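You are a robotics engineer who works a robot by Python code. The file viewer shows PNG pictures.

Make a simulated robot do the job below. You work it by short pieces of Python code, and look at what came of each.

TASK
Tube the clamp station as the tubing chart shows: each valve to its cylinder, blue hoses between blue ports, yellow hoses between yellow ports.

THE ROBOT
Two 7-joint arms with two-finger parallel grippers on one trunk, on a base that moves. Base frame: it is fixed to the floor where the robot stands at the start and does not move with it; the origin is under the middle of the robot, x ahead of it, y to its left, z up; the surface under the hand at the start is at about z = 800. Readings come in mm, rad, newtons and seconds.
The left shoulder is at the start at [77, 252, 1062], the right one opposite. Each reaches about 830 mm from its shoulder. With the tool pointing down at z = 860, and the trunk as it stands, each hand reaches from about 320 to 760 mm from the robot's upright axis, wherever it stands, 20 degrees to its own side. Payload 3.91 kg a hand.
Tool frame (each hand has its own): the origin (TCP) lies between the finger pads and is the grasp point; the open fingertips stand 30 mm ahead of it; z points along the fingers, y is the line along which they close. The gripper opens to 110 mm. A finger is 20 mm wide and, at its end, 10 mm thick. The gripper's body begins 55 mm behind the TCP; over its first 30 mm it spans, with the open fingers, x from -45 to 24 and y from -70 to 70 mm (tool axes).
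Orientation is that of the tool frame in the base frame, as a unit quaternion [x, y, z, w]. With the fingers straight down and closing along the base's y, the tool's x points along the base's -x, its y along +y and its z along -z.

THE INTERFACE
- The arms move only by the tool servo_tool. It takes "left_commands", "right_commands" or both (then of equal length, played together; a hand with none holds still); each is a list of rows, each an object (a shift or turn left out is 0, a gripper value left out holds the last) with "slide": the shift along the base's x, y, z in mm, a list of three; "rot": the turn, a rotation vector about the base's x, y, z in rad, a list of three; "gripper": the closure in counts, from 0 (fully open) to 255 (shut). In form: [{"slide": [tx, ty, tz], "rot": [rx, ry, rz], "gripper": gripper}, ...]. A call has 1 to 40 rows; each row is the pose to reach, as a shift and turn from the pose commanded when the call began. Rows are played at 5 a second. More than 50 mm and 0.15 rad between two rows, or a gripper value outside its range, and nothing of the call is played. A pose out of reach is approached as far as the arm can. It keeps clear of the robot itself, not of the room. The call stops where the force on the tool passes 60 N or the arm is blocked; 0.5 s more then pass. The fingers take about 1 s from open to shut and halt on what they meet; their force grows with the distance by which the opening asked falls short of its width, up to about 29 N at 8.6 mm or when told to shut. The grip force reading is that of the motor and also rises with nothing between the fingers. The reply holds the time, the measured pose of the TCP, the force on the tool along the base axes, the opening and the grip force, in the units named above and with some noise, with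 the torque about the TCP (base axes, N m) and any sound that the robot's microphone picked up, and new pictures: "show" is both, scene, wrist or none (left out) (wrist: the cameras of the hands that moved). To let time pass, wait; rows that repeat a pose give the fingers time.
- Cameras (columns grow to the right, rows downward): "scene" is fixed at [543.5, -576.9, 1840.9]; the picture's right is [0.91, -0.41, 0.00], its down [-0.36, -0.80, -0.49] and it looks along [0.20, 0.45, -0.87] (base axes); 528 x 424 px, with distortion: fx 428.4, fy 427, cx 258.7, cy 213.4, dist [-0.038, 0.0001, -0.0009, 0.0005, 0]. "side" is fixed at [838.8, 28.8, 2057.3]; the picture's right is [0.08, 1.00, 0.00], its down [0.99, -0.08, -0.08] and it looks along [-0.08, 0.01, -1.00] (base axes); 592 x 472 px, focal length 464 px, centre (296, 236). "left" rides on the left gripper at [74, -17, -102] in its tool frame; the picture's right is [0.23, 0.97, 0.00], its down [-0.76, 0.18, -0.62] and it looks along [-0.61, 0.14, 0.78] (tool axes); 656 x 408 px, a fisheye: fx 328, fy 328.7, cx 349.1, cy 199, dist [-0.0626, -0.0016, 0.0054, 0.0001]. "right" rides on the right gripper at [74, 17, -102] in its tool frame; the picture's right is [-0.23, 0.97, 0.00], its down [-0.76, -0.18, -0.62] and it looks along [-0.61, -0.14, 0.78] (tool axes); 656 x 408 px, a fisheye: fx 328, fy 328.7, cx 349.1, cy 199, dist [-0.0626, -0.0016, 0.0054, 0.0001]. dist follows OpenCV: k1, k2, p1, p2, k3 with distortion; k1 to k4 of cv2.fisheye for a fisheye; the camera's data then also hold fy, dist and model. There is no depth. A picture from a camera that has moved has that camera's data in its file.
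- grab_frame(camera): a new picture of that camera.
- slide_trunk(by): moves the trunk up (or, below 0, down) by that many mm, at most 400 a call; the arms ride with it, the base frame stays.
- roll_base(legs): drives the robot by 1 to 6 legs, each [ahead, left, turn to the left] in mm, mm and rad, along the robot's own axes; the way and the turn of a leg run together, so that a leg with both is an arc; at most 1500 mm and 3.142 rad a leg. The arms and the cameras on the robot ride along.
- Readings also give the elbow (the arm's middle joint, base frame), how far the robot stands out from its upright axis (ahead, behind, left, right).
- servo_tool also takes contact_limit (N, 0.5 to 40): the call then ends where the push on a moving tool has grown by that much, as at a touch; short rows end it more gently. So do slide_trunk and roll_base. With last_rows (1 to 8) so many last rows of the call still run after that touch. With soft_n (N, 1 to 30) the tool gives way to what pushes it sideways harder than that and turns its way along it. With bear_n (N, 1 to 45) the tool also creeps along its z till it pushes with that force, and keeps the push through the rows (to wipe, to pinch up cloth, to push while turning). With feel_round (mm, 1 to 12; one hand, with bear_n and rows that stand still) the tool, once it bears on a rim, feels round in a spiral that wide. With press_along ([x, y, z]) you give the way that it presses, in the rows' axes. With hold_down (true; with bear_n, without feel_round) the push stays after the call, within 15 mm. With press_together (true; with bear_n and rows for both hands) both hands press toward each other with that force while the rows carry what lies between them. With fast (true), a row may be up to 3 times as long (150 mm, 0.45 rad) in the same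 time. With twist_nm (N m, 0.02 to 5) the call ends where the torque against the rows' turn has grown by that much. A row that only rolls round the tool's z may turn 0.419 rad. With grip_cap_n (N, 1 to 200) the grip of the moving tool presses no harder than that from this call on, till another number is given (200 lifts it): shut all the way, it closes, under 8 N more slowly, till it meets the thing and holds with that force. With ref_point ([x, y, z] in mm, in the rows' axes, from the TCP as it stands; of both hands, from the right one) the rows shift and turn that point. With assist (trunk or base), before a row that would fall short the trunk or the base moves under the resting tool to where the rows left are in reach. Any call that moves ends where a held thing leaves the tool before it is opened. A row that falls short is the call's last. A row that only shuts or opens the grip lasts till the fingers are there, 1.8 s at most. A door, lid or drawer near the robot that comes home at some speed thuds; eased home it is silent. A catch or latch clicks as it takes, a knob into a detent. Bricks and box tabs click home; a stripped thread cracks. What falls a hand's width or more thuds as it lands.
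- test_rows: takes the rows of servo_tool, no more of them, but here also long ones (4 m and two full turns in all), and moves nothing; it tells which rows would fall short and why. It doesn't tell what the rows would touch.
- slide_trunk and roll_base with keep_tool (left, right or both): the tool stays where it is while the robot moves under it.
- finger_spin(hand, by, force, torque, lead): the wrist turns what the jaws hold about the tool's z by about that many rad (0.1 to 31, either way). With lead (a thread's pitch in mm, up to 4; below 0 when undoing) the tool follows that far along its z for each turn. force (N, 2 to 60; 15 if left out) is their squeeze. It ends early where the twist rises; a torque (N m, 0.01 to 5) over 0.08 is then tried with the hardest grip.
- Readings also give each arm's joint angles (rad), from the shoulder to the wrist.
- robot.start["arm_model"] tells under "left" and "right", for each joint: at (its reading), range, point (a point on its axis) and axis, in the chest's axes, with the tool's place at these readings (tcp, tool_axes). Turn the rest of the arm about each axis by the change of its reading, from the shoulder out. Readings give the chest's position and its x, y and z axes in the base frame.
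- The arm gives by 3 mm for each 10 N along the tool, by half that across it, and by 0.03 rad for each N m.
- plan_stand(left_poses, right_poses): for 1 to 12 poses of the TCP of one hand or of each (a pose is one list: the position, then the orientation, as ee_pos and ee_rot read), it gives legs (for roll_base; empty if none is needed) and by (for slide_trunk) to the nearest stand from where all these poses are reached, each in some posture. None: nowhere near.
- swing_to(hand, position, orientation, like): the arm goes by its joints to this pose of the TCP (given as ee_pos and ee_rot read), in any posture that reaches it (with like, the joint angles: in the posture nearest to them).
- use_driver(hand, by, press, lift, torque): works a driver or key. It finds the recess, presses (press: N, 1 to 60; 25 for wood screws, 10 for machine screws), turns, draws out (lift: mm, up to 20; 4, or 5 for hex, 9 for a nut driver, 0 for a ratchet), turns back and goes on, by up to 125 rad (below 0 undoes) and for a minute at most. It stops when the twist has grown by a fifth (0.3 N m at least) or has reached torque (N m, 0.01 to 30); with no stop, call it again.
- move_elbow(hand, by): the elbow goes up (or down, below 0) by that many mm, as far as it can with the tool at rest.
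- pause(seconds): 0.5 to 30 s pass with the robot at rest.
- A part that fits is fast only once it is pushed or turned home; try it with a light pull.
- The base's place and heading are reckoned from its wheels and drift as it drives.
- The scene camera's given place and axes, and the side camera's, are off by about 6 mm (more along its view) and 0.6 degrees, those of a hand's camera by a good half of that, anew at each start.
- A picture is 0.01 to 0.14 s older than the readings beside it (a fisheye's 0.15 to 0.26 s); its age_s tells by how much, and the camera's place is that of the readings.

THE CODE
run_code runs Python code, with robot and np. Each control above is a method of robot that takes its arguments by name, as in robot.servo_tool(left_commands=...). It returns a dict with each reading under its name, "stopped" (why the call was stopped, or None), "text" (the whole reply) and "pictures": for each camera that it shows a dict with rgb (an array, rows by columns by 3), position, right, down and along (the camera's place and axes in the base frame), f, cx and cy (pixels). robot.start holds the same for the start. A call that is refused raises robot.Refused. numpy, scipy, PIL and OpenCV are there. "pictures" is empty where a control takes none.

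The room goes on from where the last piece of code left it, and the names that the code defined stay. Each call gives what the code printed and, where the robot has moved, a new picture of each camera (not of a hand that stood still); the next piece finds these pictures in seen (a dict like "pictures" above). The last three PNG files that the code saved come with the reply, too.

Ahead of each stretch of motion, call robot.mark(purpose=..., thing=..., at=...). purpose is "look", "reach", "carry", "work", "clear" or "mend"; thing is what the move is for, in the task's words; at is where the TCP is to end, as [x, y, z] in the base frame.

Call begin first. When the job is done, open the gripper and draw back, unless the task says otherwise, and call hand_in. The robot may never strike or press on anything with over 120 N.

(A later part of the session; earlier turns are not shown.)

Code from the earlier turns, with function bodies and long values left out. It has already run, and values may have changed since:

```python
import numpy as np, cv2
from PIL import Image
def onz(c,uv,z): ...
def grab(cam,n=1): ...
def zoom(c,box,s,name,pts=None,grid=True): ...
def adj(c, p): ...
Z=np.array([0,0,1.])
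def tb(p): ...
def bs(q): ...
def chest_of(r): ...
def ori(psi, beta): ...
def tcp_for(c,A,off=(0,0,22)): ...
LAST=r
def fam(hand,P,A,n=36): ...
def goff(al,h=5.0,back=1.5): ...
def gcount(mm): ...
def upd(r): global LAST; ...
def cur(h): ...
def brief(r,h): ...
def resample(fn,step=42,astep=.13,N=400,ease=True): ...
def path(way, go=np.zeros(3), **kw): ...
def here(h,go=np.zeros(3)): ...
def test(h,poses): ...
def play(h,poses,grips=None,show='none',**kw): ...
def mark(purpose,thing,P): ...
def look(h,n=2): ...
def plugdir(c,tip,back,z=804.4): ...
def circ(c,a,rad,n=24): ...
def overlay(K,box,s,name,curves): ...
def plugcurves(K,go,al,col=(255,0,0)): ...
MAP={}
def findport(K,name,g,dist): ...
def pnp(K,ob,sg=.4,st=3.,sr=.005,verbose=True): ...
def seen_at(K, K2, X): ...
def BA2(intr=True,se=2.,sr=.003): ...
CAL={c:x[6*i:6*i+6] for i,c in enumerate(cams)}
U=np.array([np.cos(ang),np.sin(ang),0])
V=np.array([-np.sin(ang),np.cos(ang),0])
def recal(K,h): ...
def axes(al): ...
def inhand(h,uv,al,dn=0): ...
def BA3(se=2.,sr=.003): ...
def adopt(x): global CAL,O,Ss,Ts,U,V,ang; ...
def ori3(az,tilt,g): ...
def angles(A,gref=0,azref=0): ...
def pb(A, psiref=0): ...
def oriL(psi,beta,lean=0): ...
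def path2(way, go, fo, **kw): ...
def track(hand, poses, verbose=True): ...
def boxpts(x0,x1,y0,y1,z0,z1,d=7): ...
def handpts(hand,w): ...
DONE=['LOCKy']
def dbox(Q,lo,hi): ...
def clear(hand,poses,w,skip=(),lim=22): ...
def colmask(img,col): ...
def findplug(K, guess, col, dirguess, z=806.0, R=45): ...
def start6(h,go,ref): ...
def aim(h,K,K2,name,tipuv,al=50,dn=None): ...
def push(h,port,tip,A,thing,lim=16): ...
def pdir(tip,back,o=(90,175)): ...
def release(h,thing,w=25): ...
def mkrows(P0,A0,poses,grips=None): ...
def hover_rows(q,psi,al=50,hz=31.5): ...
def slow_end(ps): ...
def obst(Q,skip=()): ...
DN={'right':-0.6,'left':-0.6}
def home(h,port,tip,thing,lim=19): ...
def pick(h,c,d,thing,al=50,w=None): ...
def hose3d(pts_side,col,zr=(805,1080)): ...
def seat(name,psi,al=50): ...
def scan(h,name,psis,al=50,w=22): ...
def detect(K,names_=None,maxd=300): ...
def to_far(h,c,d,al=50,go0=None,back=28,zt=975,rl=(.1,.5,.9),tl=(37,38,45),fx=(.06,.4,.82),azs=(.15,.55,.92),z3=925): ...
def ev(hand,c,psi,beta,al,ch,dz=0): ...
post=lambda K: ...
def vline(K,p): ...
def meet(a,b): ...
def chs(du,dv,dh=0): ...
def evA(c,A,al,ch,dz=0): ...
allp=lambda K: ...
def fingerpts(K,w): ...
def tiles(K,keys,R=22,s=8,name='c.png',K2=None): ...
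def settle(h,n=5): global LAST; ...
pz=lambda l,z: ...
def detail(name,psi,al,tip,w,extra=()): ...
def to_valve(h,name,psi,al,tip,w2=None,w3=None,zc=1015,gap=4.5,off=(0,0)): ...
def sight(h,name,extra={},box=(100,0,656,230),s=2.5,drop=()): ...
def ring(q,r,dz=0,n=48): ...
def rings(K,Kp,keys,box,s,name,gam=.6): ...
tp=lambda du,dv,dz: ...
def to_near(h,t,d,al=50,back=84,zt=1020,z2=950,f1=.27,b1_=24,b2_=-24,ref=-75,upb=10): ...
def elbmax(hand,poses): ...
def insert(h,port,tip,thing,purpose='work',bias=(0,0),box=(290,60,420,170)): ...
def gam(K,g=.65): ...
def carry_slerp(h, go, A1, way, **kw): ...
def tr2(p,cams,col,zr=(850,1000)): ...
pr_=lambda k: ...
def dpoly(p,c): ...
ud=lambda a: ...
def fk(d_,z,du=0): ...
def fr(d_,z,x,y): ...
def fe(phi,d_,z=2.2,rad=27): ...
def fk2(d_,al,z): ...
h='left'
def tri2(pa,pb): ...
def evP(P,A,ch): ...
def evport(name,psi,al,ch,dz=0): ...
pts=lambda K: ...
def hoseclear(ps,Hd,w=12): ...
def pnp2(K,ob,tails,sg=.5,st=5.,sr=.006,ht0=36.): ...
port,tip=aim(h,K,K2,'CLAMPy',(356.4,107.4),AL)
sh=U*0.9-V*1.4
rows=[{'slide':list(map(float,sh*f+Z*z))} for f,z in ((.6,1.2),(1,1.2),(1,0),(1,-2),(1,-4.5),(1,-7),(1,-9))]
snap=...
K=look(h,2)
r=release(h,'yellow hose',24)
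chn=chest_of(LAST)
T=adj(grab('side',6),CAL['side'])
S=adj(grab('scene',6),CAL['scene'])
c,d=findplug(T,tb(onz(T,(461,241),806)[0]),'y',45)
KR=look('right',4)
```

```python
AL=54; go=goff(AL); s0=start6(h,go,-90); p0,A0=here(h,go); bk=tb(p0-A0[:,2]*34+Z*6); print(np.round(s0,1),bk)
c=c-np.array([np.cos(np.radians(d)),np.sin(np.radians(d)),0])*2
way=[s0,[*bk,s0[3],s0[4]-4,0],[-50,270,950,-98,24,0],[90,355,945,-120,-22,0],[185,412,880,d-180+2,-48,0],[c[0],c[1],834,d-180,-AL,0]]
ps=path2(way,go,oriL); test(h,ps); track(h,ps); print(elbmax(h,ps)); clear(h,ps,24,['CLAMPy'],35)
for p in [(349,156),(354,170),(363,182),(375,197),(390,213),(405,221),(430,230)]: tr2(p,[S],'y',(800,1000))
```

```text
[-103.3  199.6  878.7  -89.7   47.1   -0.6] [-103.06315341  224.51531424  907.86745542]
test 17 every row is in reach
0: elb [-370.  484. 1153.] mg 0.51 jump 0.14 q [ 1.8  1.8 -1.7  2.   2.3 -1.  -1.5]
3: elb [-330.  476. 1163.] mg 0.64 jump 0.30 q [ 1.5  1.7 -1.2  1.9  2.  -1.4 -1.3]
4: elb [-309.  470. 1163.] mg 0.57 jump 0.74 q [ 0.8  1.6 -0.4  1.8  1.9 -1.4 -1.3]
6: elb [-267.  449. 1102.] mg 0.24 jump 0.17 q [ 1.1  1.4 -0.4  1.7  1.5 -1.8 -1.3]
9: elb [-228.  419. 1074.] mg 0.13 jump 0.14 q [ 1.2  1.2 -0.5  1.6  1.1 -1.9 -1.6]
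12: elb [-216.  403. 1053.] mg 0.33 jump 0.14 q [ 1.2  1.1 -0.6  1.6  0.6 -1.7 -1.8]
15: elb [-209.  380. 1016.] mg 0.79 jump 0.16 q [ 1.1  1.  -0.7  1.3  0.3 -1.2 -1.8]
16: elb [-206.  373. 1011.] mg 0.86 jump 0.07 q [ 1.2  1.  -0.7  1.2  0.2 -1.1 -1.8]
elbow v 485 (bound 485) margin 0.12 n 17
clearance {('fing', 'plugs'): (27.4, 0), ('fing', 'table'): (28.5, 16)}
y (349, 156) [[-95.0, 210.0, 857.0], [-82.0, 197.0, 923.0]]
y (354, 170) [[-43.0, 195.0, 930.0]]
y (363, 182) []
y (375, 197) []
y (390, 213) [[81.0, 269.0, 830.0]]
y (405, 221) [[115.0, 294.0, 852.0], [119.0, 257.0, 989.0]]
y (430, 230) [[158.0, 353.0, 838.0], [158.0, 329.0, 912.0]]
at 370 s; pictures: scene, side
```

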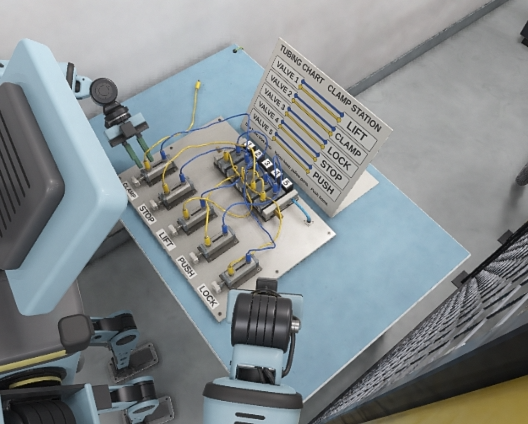

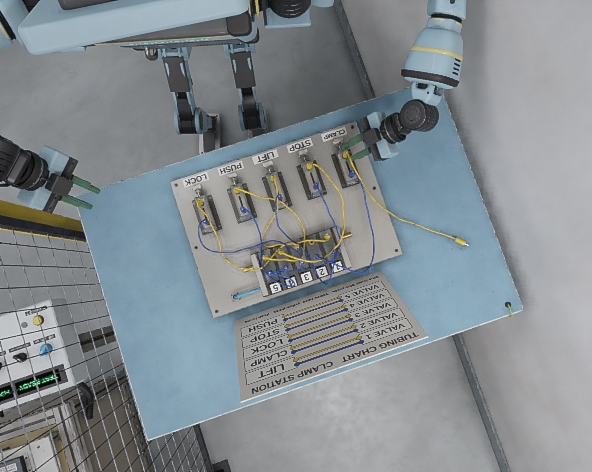

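```python
mark('reach','yellow hose',ps[-1][0]); r=play(h,ps,[gcount(24)]*4+[gcount(36)]*(len(ps)-4))
settle(h,1); K=look(h,2); c1,d1=findplug(K,c,'y',d); zoom(gam(K),(280,80,440,240),5,'a.png')
```

```text
t 373.6 stop: None | tcp [202.2 416.3 855.2] F [-0.9, -0.7, 0.4]  w 35.6 gf 0.1 elb [-176.  375. 1094.] q [ 1.73  1.07 -1.73  1.18  0.52 -1.01 -1.42] chest z 1160.0
   >> left joints allow a turn about the tool's z of: [1.745, -6.283]
   err [3.8 1.9 1. ] [ 0.007 -0.001 -0.005]
settled by [0.47 0.31 0.56] [-0.0004  0.0012 -0.0019] sd [0. 0. 0.]
plug at [212.3 433.9] dir 44.4 / 44.9 len 29.4 wid 12.8
at 374 s; pictures: scene, left, side, a.png
```

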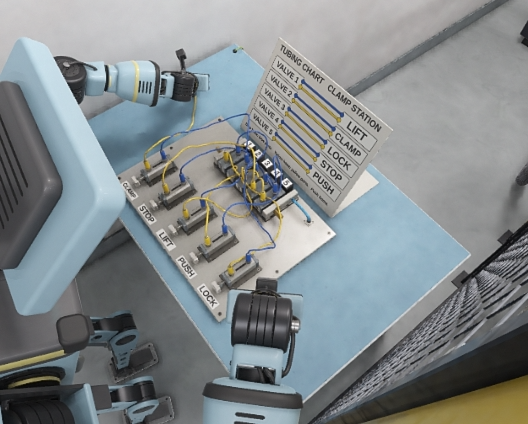

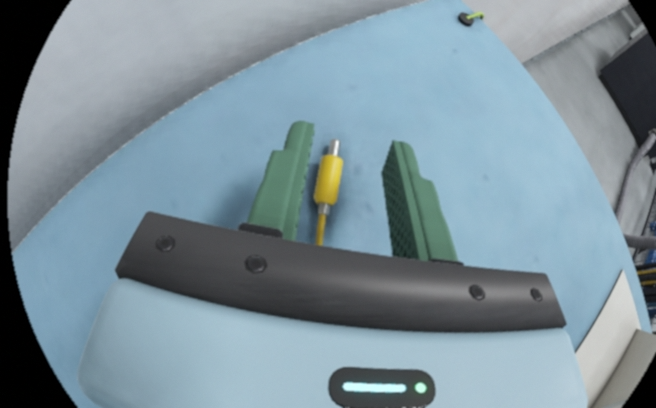

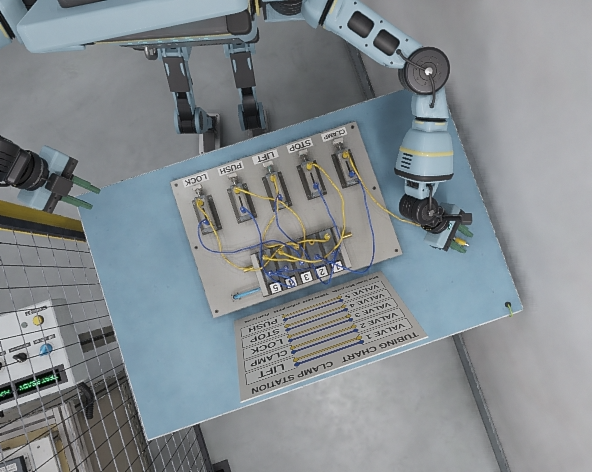

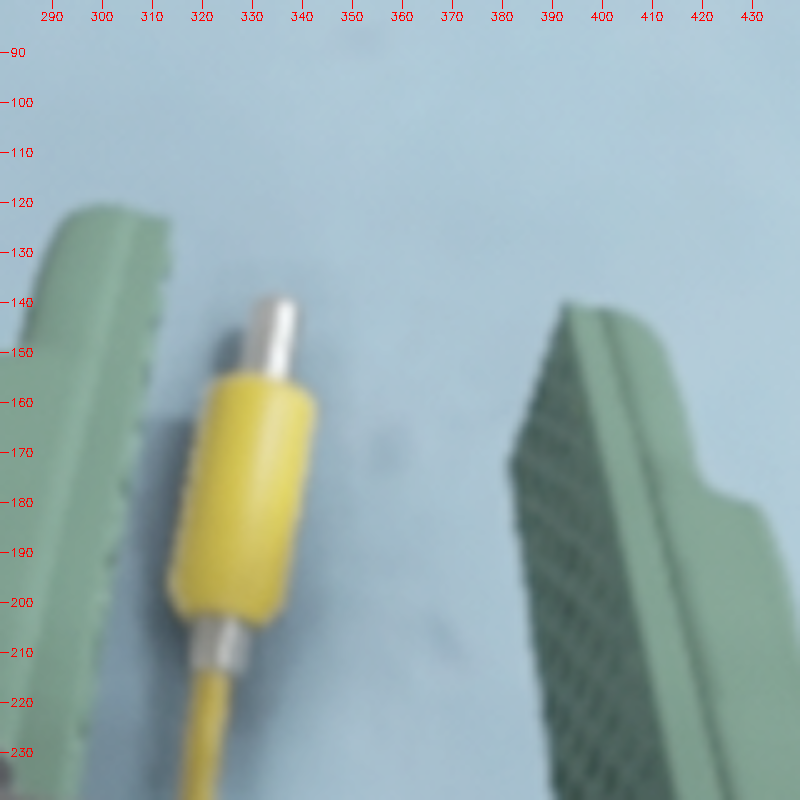

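```python
dv_=np.array([np.cos(np.radians(d1)),np.sin(np.radians(d1)),0])
r=pick(h,c1-dv_*3.5,d1,'yellow hose',AL)
K=look(h,2); zoom(gam(K),(315,75,395,205),8,'b.png')
```

```text
t 376.8 stop: None | tcp [193.8 416.4 824.9] F [0.5, -0.7, -0.1]  w 11.2 gf 28.9 elb [-179.  377. 1082.] q [ 1.66  1.06 -1.74  1.17  0.47 -0.96 -1.34] chest z 1159.9
   >> left joints allow a turn about the tool's z of: [1.92, -6.283]
   >> a touch in row 9; it went on from row 11
grasp at [207.3 429.5 804.8]
at 377 s; pictures: scene, left, side, a.png, b.png
```

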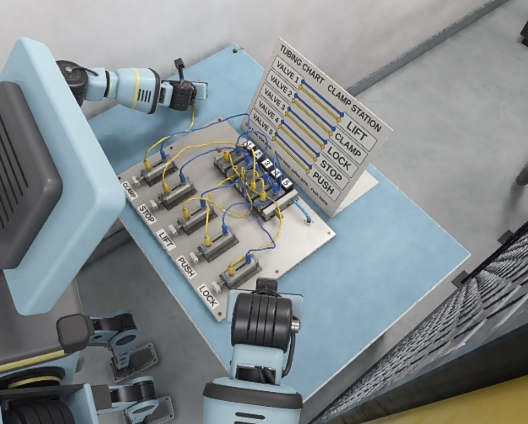

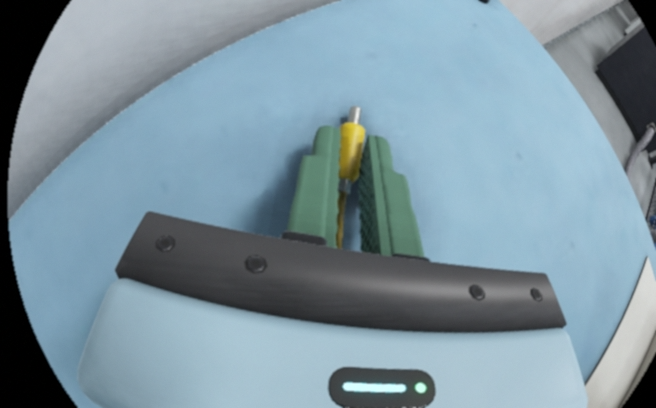

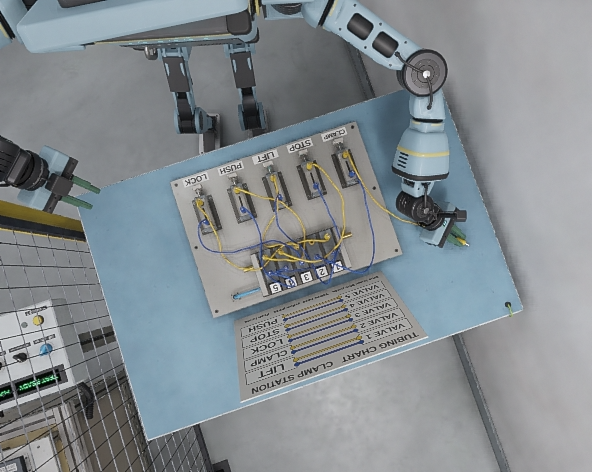

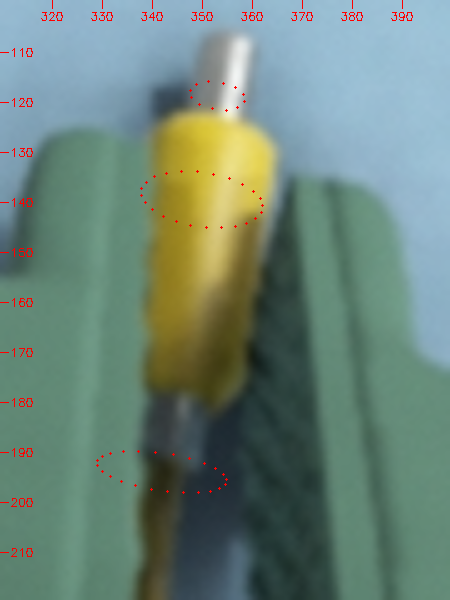

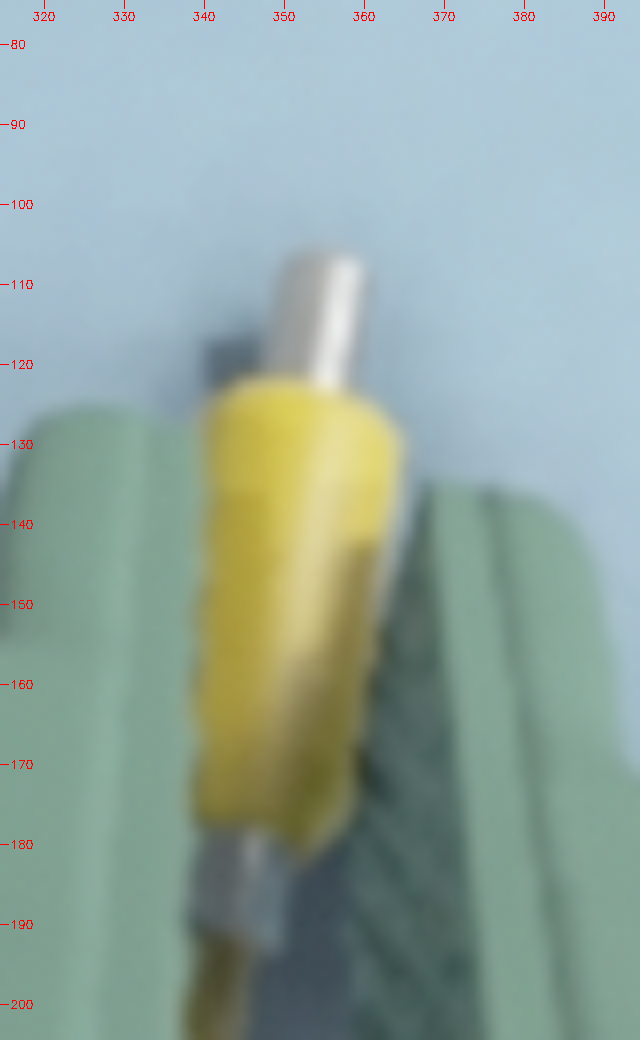

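```python
K=look(h,4); tip=inhand(h,(354.7,108.3),AL,DN[h]); print(tip,(tip-goff(AL))@axes(AL)[0])
overlay(gam(K),(320,95,385,205),9,'a.png',plugcurves(K,tip-axes(AL)[0]*26,AL))
chn=chest_of(LAST)
for p in (0,-8,-14,-86): print(p,detail('2y',p,AL,tip,20))
S=adj(grab('scene',4),CAL['scene']); T=adj(grab('side',4),CAL['side'])
for col,pp in (('y',[(290,254),(300,259),(311,261.5),(326,255),(336,246),(342,237),(344,220),(341,195)]),('b',[(322,258),(335,264),(350,270),(366,270),(373,245),(368,215),(363,190)])):
    for p in pp: tr2(p,[S],col,(850,1010))
```

```text
[12.16379088  0.14235512 52.19428479] 30.75503031567346
0 {'f:3y': 11.2, 'f:1y': 11.5, 'f:valves': 17.3}
-8 {'f:3y': 13.9, 'f:1y': 9.4, 'f:valves': 17.3}
-14 {'f:3y': 14.8, 'f:1y': 7.8, 'f:valves': 17.3}
-86 {'f:1y': 5.8, 'f:1b': 12.9, 'f:2b': 12.7, 'f:valves': 17.3}
y (290, 254) [[103.0, -21.0, 910.0], [106.0, -22.0, 994.0]]
y (300, 259) [[122.0, -0.0, 866.0], [123.0, -2.0, 936.0], [124.0, -3.0, 956.0]]
y (311, 261.5) [[137.0, 22.0, 925.0]]
y (326, 255) [[134.0, 63.0, 908.0]]
y (336, 246) [[120.0, 95.0, 896.0]]
y (342, 237) [[103.0, 118.0, 892.0]]
y (344, 220) [[64.0, 137.0, 892.0]]
y (341, 195) [[4.0, 147.0, 914.0]]
b (322, 258) [[137.0, 55.0, 859.0], [138.0, 53.0, 889.0], [138.0, 47.0, 972.0]]
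b (335, 264) [[162.0, 77.0, 913.0], [162.0, 75.0, 931.0], [162.0, 72.0, 962.0], [161.0, 71.0, 976.0], [161.0, 68.0, 1006.0]]
b (350, 270) [[189.0, 111.0, 877.0], [188.0, 107.0, 913.0], [188.0, 105.0, 926.0], [187.0, 103.0, 943.0], [186.0, 101.0, 960.0]]
b (366, 270) [[200.0, 143.0, 924.0]]
b (373, 245) []
b (368, 215) [[72.0, 197.0, 901.0]]
b (363, 190) []
at 377 s; pictures: a.png
```

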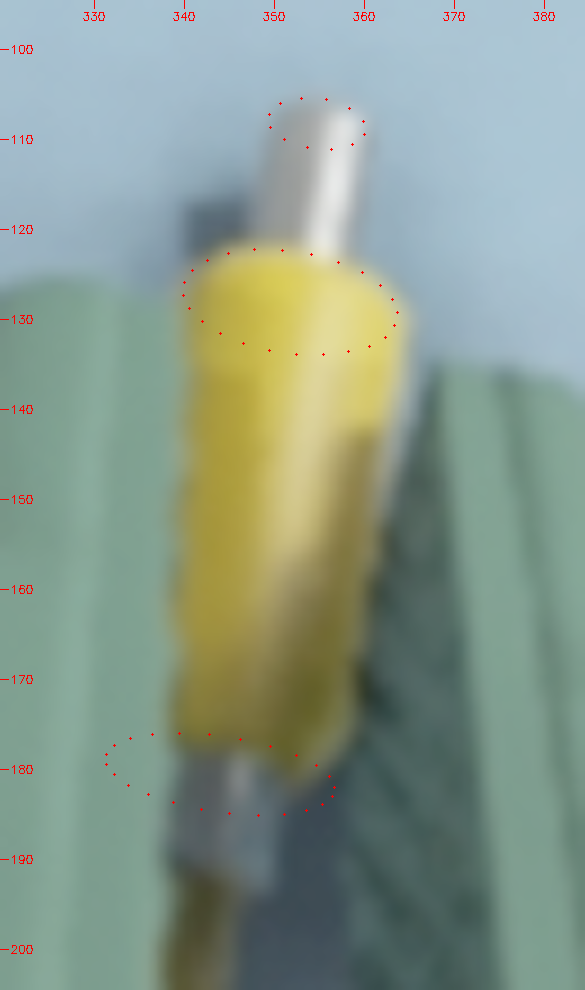

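```python
PSI=-10; go=goff(AL); q=np.array(MAP['2y']); A1=ori(PSI,90-AL)
e=tb(bs(q)+Z*6+U*2.5+V*1-A1@tip+A1@go); p0,A0=here(h,go); t0=tb(p0); a0=np.array(angles(A0,180,0)); print(t0,a0,e)
way=[[*t0,*a0],[t0[0]-3,t0[1]-3,835,a0[0],a0[1]-.5,a0[2]],[175,375,925,39,46,160],[120,235,1010,17,38,90],[e[0]+2,e[1]+16,1000,-6,36,13],[e[0],e[1]+1,955,PSI,36,0]]
ps=path2(way,go,ori3)+[(bs(e+np.array(o))-A1@go,A1) for o in ([0,0,28],[0,0,11],[0,0,3],[0,0,0])]
ok=test(h,ps); print(elbmax(h,ps)); cl=clear(h,ps,12,['2y'],30)
if ok and min(v[0] for v in cl.values())>8:
    mark('carry','yellow hose',ps[-1][0]); r=play(h,ps)
    K,K2,ob=sight(h,'2y',drop=('2y',)); print(ob)
```

```text
[207.26770559 429.51628621 804.82130294] [ 44.55690615  54.48837348 179.4988712 ] [ 89.88439564  42.96399648 903.1773839 ]
test 26 every row is in reach
elbow v 428 (bound 429) margin 0.40 n 26
clearance {('fing', 'table'): (21.6, 0), ('fing', 'plugs'): (17.1, 25)}
t 382.3 stop: None | tcp [ 70.   47.7 920.9] F [1.0, -0.6, -0.2]  w 11.2 gf 29.0 elb [-162.  353. 1076.] q [ 1.61  0.97 -1.32  2.02  0.76 -1.3   1.16] chest z 1160.3
   >> left joints allow a turn about the tool's z of: [4.712, -3.142]
   err [-0.2  1.2 -0.9] [-0.002 -0.009 -0.006]
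settled by [0.32 0.08 1.87] [ 0.0036  0.0009 -0.0036] sd [0. 0. 0.]
settled by [0. 0. 0.] [-0. -0. -0.] sd [0. 0. 0.]
{}
at 382 s; pictures: scene, left, side, b.png, a.png
```

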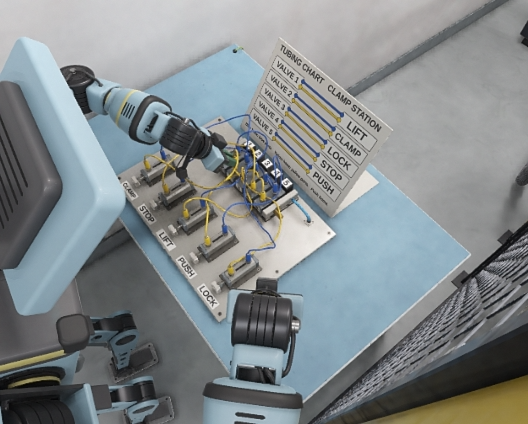

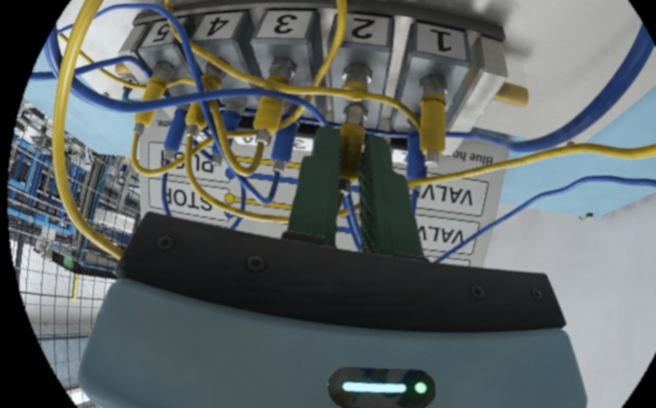

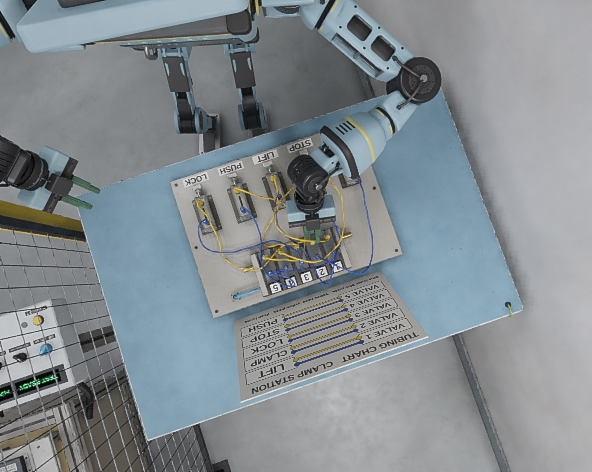

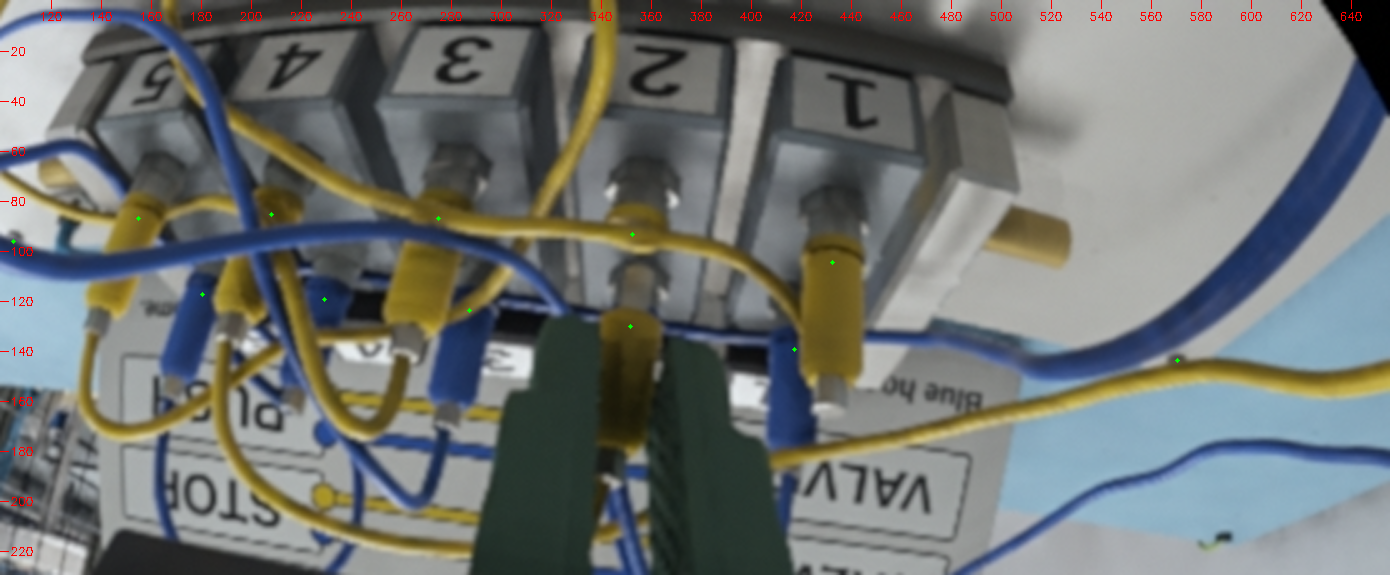

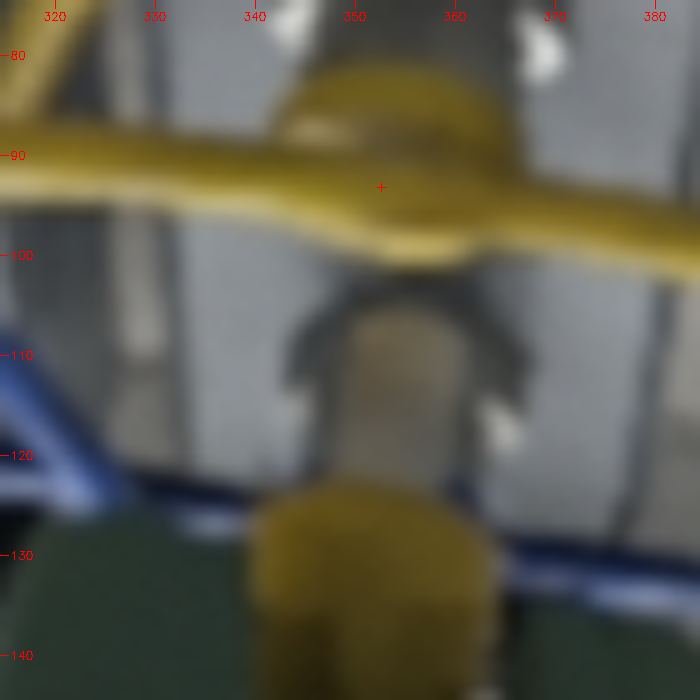

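```python
K=look(h,6); zoom(gam(K),(395,70,585,180),6,'a.png'); zoom(gam(K),(120,100,300,180),6,'b.png')
T=adj(grab('side',6),CAL['side']); S=adj(grab('scene',6),CAL['scene'])
a=zoom(gam(T,.75),(240,135,385,285),5,None); b=zoom(gam(S,.75),(130,100,280,250),5,None)
Image.fromarray(np.hstack([a,b])).save('c.png')
```

```text
at 382 s; pictures: a.png, b.png, c.png
```

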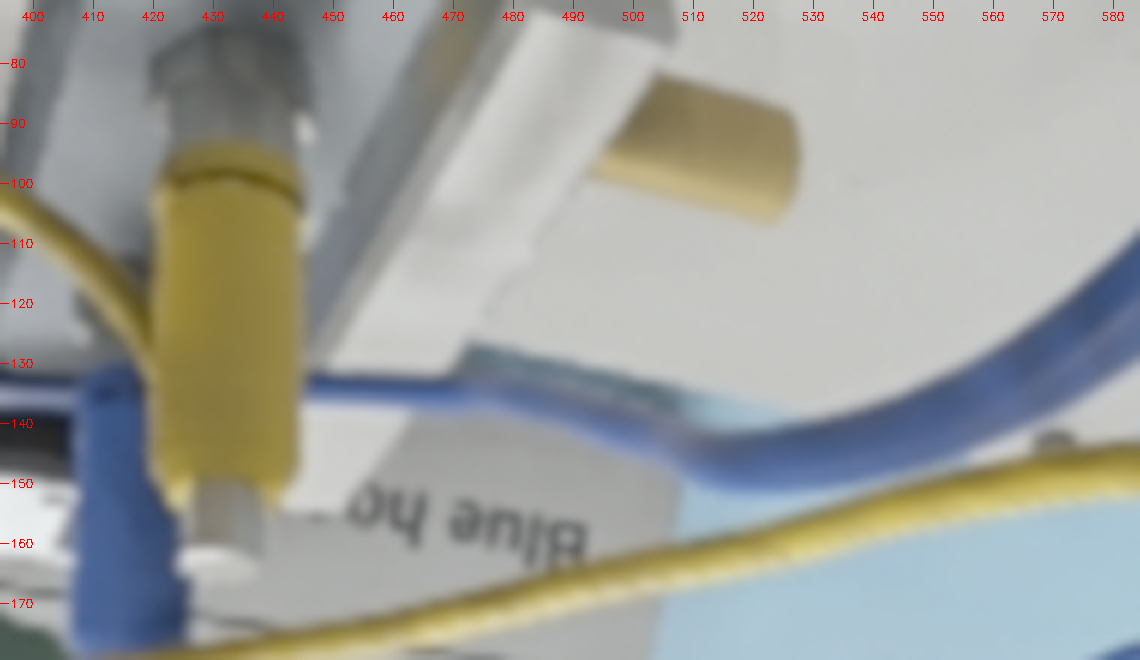

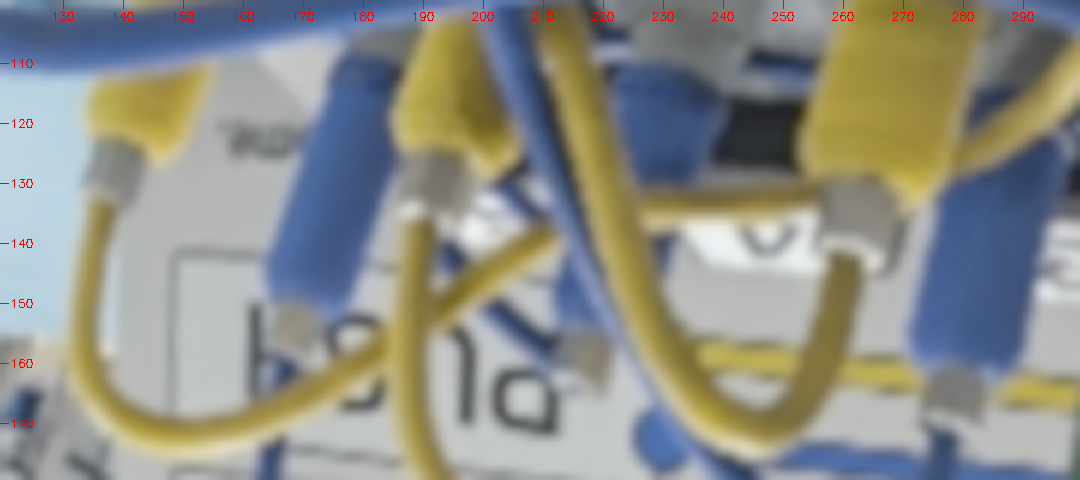

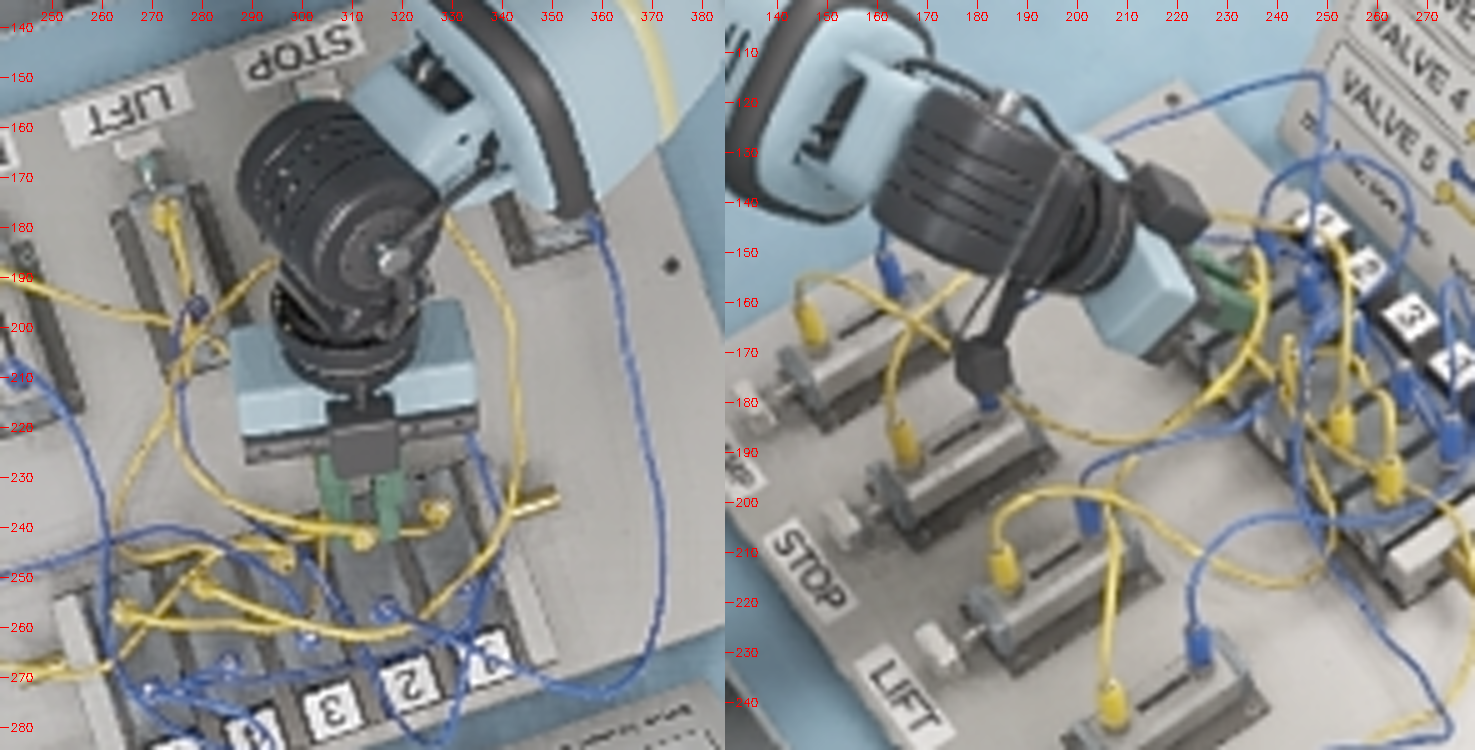

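```python
K2=pnp2(K,{'sfl':(570.3,143.5),'2y':(354.4,94.0)},{'1y':(431,163.3),'3y':(261.7,141.5),'3b':(278.3,170),'4y':(190.7,135),'5y':(137,133)},ht0=33.1)
port,tip=aim(h,K,K2,'2y',(354.9,108.3),AL); print('port seen at',tb(port).round(1),MAP['2y'])
rings(K,K2,['2y','1y','3y'],(255,65,455,165),6.5,'a.png')
# where the resting hose runs, if it lies on the rim (z = port + 2)
for p in [(325,91),(340,92.3),(354,93.7),(368,96),(382,98.5)]:
    print(p,[ (tb(onz(K2,p,MAP['2y'][2]+z)[0])-MAP['2y']).round(1) for z in (2,4,6)])
```

```text
pnp shift [-1.6  -1.22 -1.31] rot [-0.0104  0.0028 -0.0034] ht 32.96 {'sfl': [0.0, 0.2], '2y': [-0.3, -0.2], '1y': [0.6, -0.4], '3y': [-0.3, -0.0], '3b': [-0.6, 0.3], '4y': [0.4, 0.7], '5y': [0.3, -0.2]}
tip in tool [12.18  0.25 52.22] tip - port [2.7  1.35 7.25]
port seen at [ 88.6  42.7 866.3] [ 88.          42.         866.42235358]
(325, 91) [array([ -2.8, -14.8,   2. ]), array([ -5.8, -14.3,   4. ]), array([ -8.9, -13.8,   6. ])]
(340, 92.3) [array([-3. , -7.1,  2. ]), array([-6. , -6.7,  4. ]), array([-9.1, -6.4,  6. ])]
(354, 93.7) [array([-3.2,  0.1,  2. ]), array([-6.2,  0.3,  4. ]), array([-9.2,  0.5,  6. ])]
(368, 96) [array([-2.6,  7.3,  2. ]), array([-5.7,  7.4,  4. ]), array([-8.7,  7.4,  6. ])]
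(382, 98.5) [array([-2. , 14.5,  2. ]), array([-5.1, 14.4,  4. ]), array([-8.1, 14.3,  6. ])]
at 382 s; pictures: a.png
```

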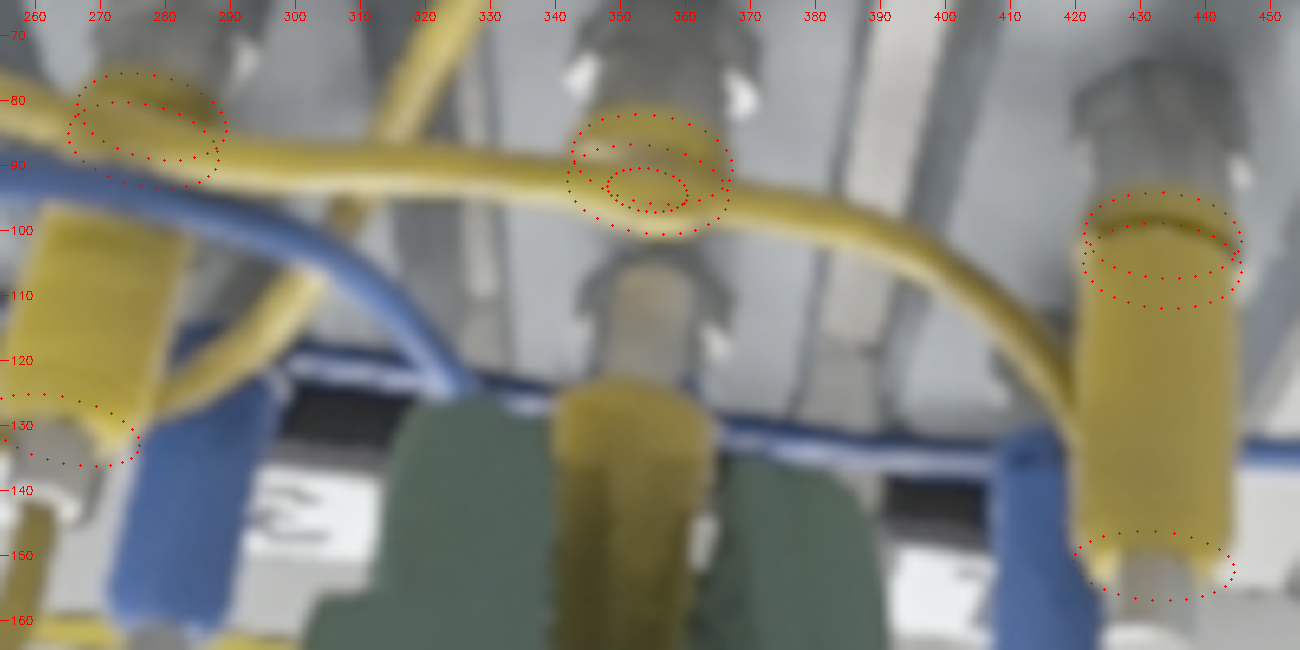

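```python
A=cur(h)[1]
ps=[tp(3.2,.3,4),tp(3.2,0,1.4),tp(0,0,1.2),tp(-3.5,0,1.2),tp(-7,0,1.2),tp(-7.5,0,1.2)]
mark('work','yellow hose',ps[-1][0]); r=play(h,ps,contact_limit=5)
settle(h,1); print((tb(here(h,tip)[0])-tb(port)).round(2)); K=look(h,3); zoom(gam(K),(275,60,435,170),7,'a.png')
T=adj(grab('side',6),CAL['side']); S=adj(grab('scene',6),CAL['scene'])
a=zoom(gam(T,.75),(285,215,340,270),12,None,pts(T)); b=zoom(gam(S,.75),(208,140,263,195),12,None,pts(S)); Image.fromarray(np.hstack([a,b])).save('c.png')
```

```text
t 383.9 stop: None | tcp [ 58.3  45.7 915.6] F [-0.5, -0.3, -0.7]  w 11.2 gf 28.9 elb [-161.  355. 1074.] q [ 1.59  0.97 -1.33  2.05  0.73 -1.32  1.2 ] chest z 1160.3
   >> left joints allow a turn about the tool's z of: [4.712, -3.142]
   err [-1.6 -1.1 -1.1] [-0.004  0.001  0.01 ]
settled by [1.17 0.5  0.82] [ 0.0015  0.0024 -0.0007] sd [0. 0. 0.]
[-8.23 -0.3   0.82]
at 384 s; pictures: scene, left, side, a.png, c.png
```

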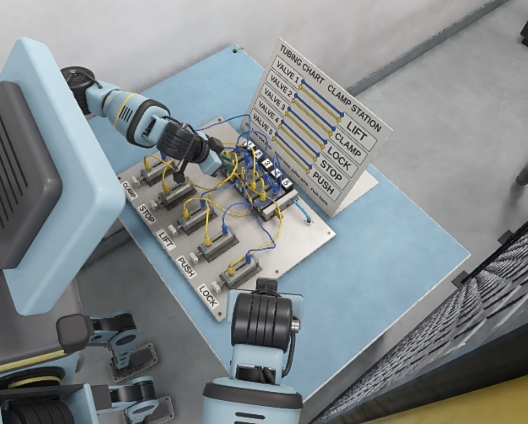

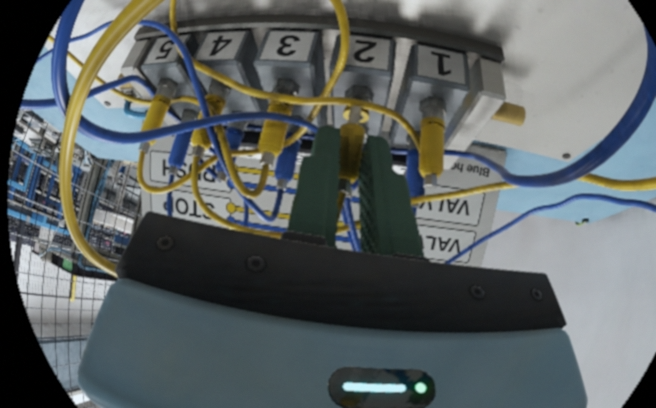

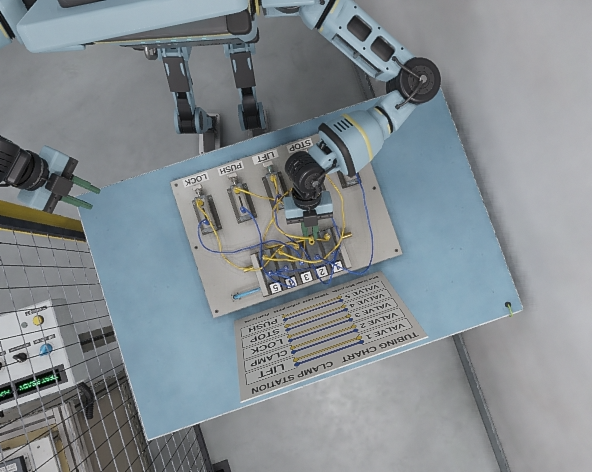

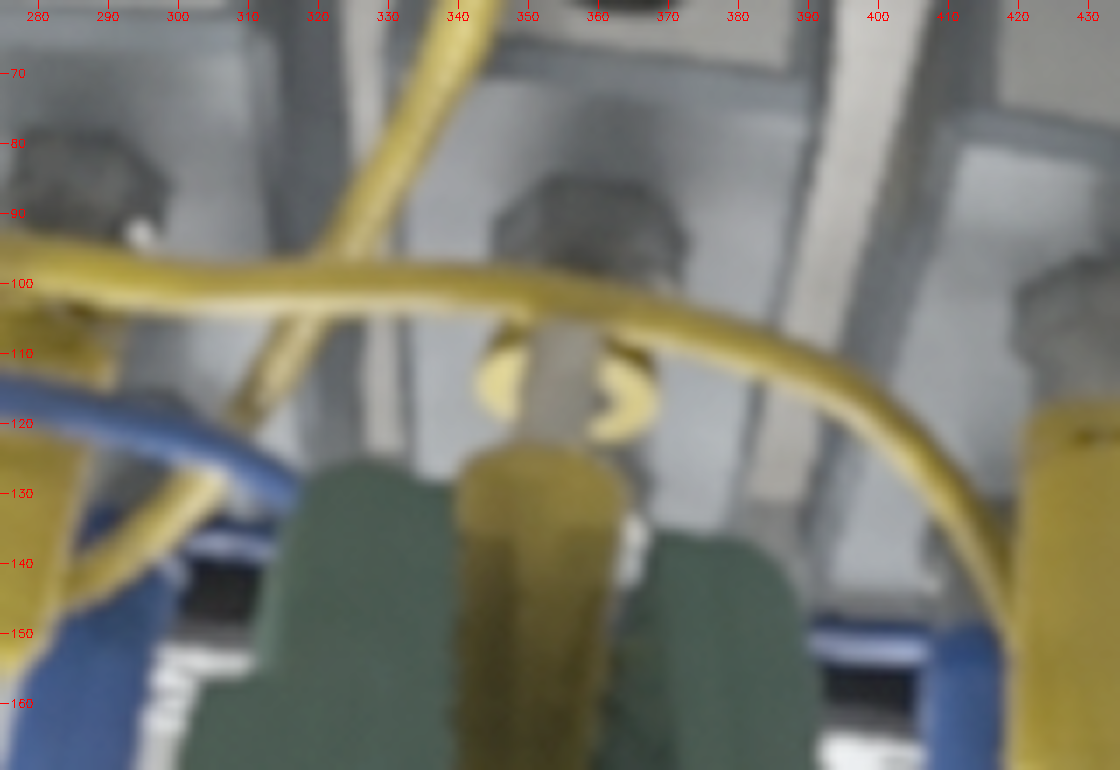

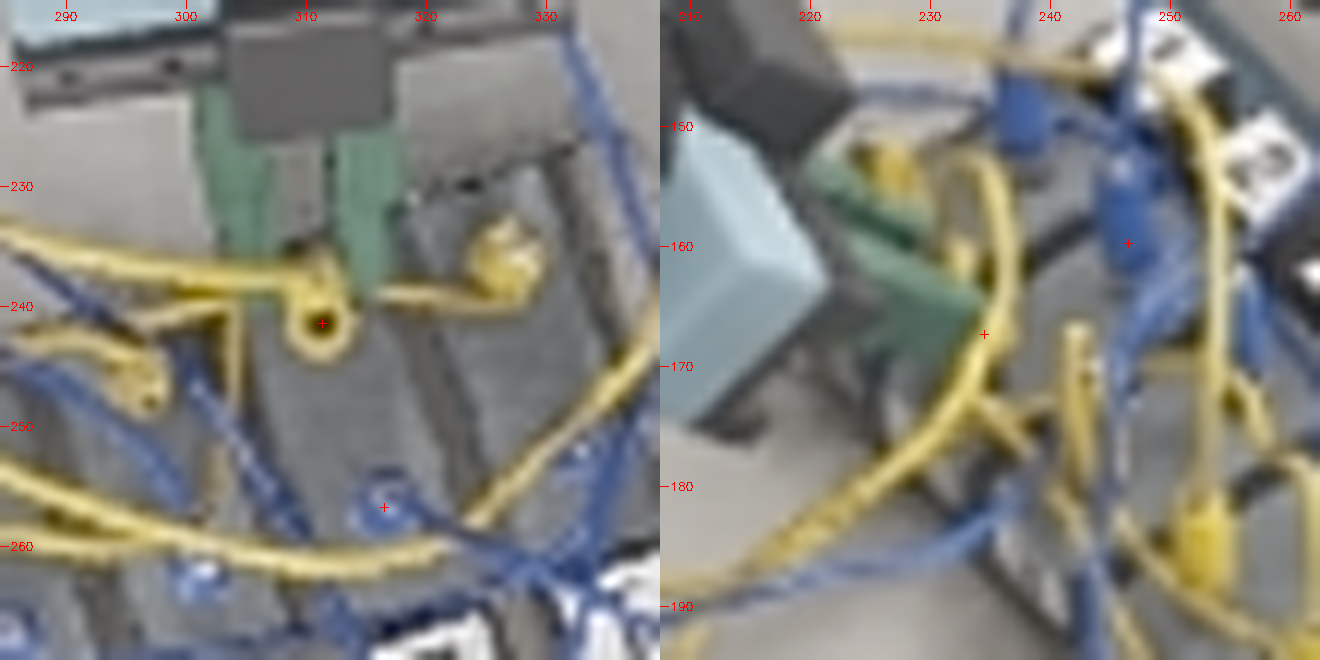

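```python
ps=[tp(-4,0,1.8),tp(-.5,0,2.5),tp(0,0,2.5)]
mark('work','yellow hose',ps[-1][0]); r=play(h,ps,contact_limit=5)
K=look(h,1); settle(h,1); print((tb(here(h,tip)[0])-tb(port)).round(2)); K=look(h,6); zoom(gam(K),(295,65,415,155),9,'a.png')
T=adj(grab('side',6),CAL['side']); S=adj(grab('scene',6),CAL['scene'])
a=zoom(gam(T,.75),(285,215,340,270),12,None,pts(T)); b=zoom(gam(S,.75),(208,140,263,195),12,None,pts(S)); Image.fromarray(np.hstack([a,b])).save('c.png')
```

```text
t 384.7 stop: None | tcp [ 66.3  45.7 918. ] F [-0.6, -0.5, 0.2]  w 11.2 gf 28.2 elb [-161.  351. 1074.] q [ 1.6   0.96 -1.32  2.02  0.74 -1.31  1.17] chest z 1160.3
   >> left joints allow a turn about the tool's z of: [4.712, -3.142]
   err [-1.2 -0.9 -0. ] [-0.003 -0.001  0.002]
settled by [ 2.55  0.4  -0.5 ] [ 0.0003  0.0026 -0.0015] sd [0. 0. 0.]
[ 1.06 -0.93  1.94]
at 385 s; pictures: scene, left, side, a.png, c.png
```

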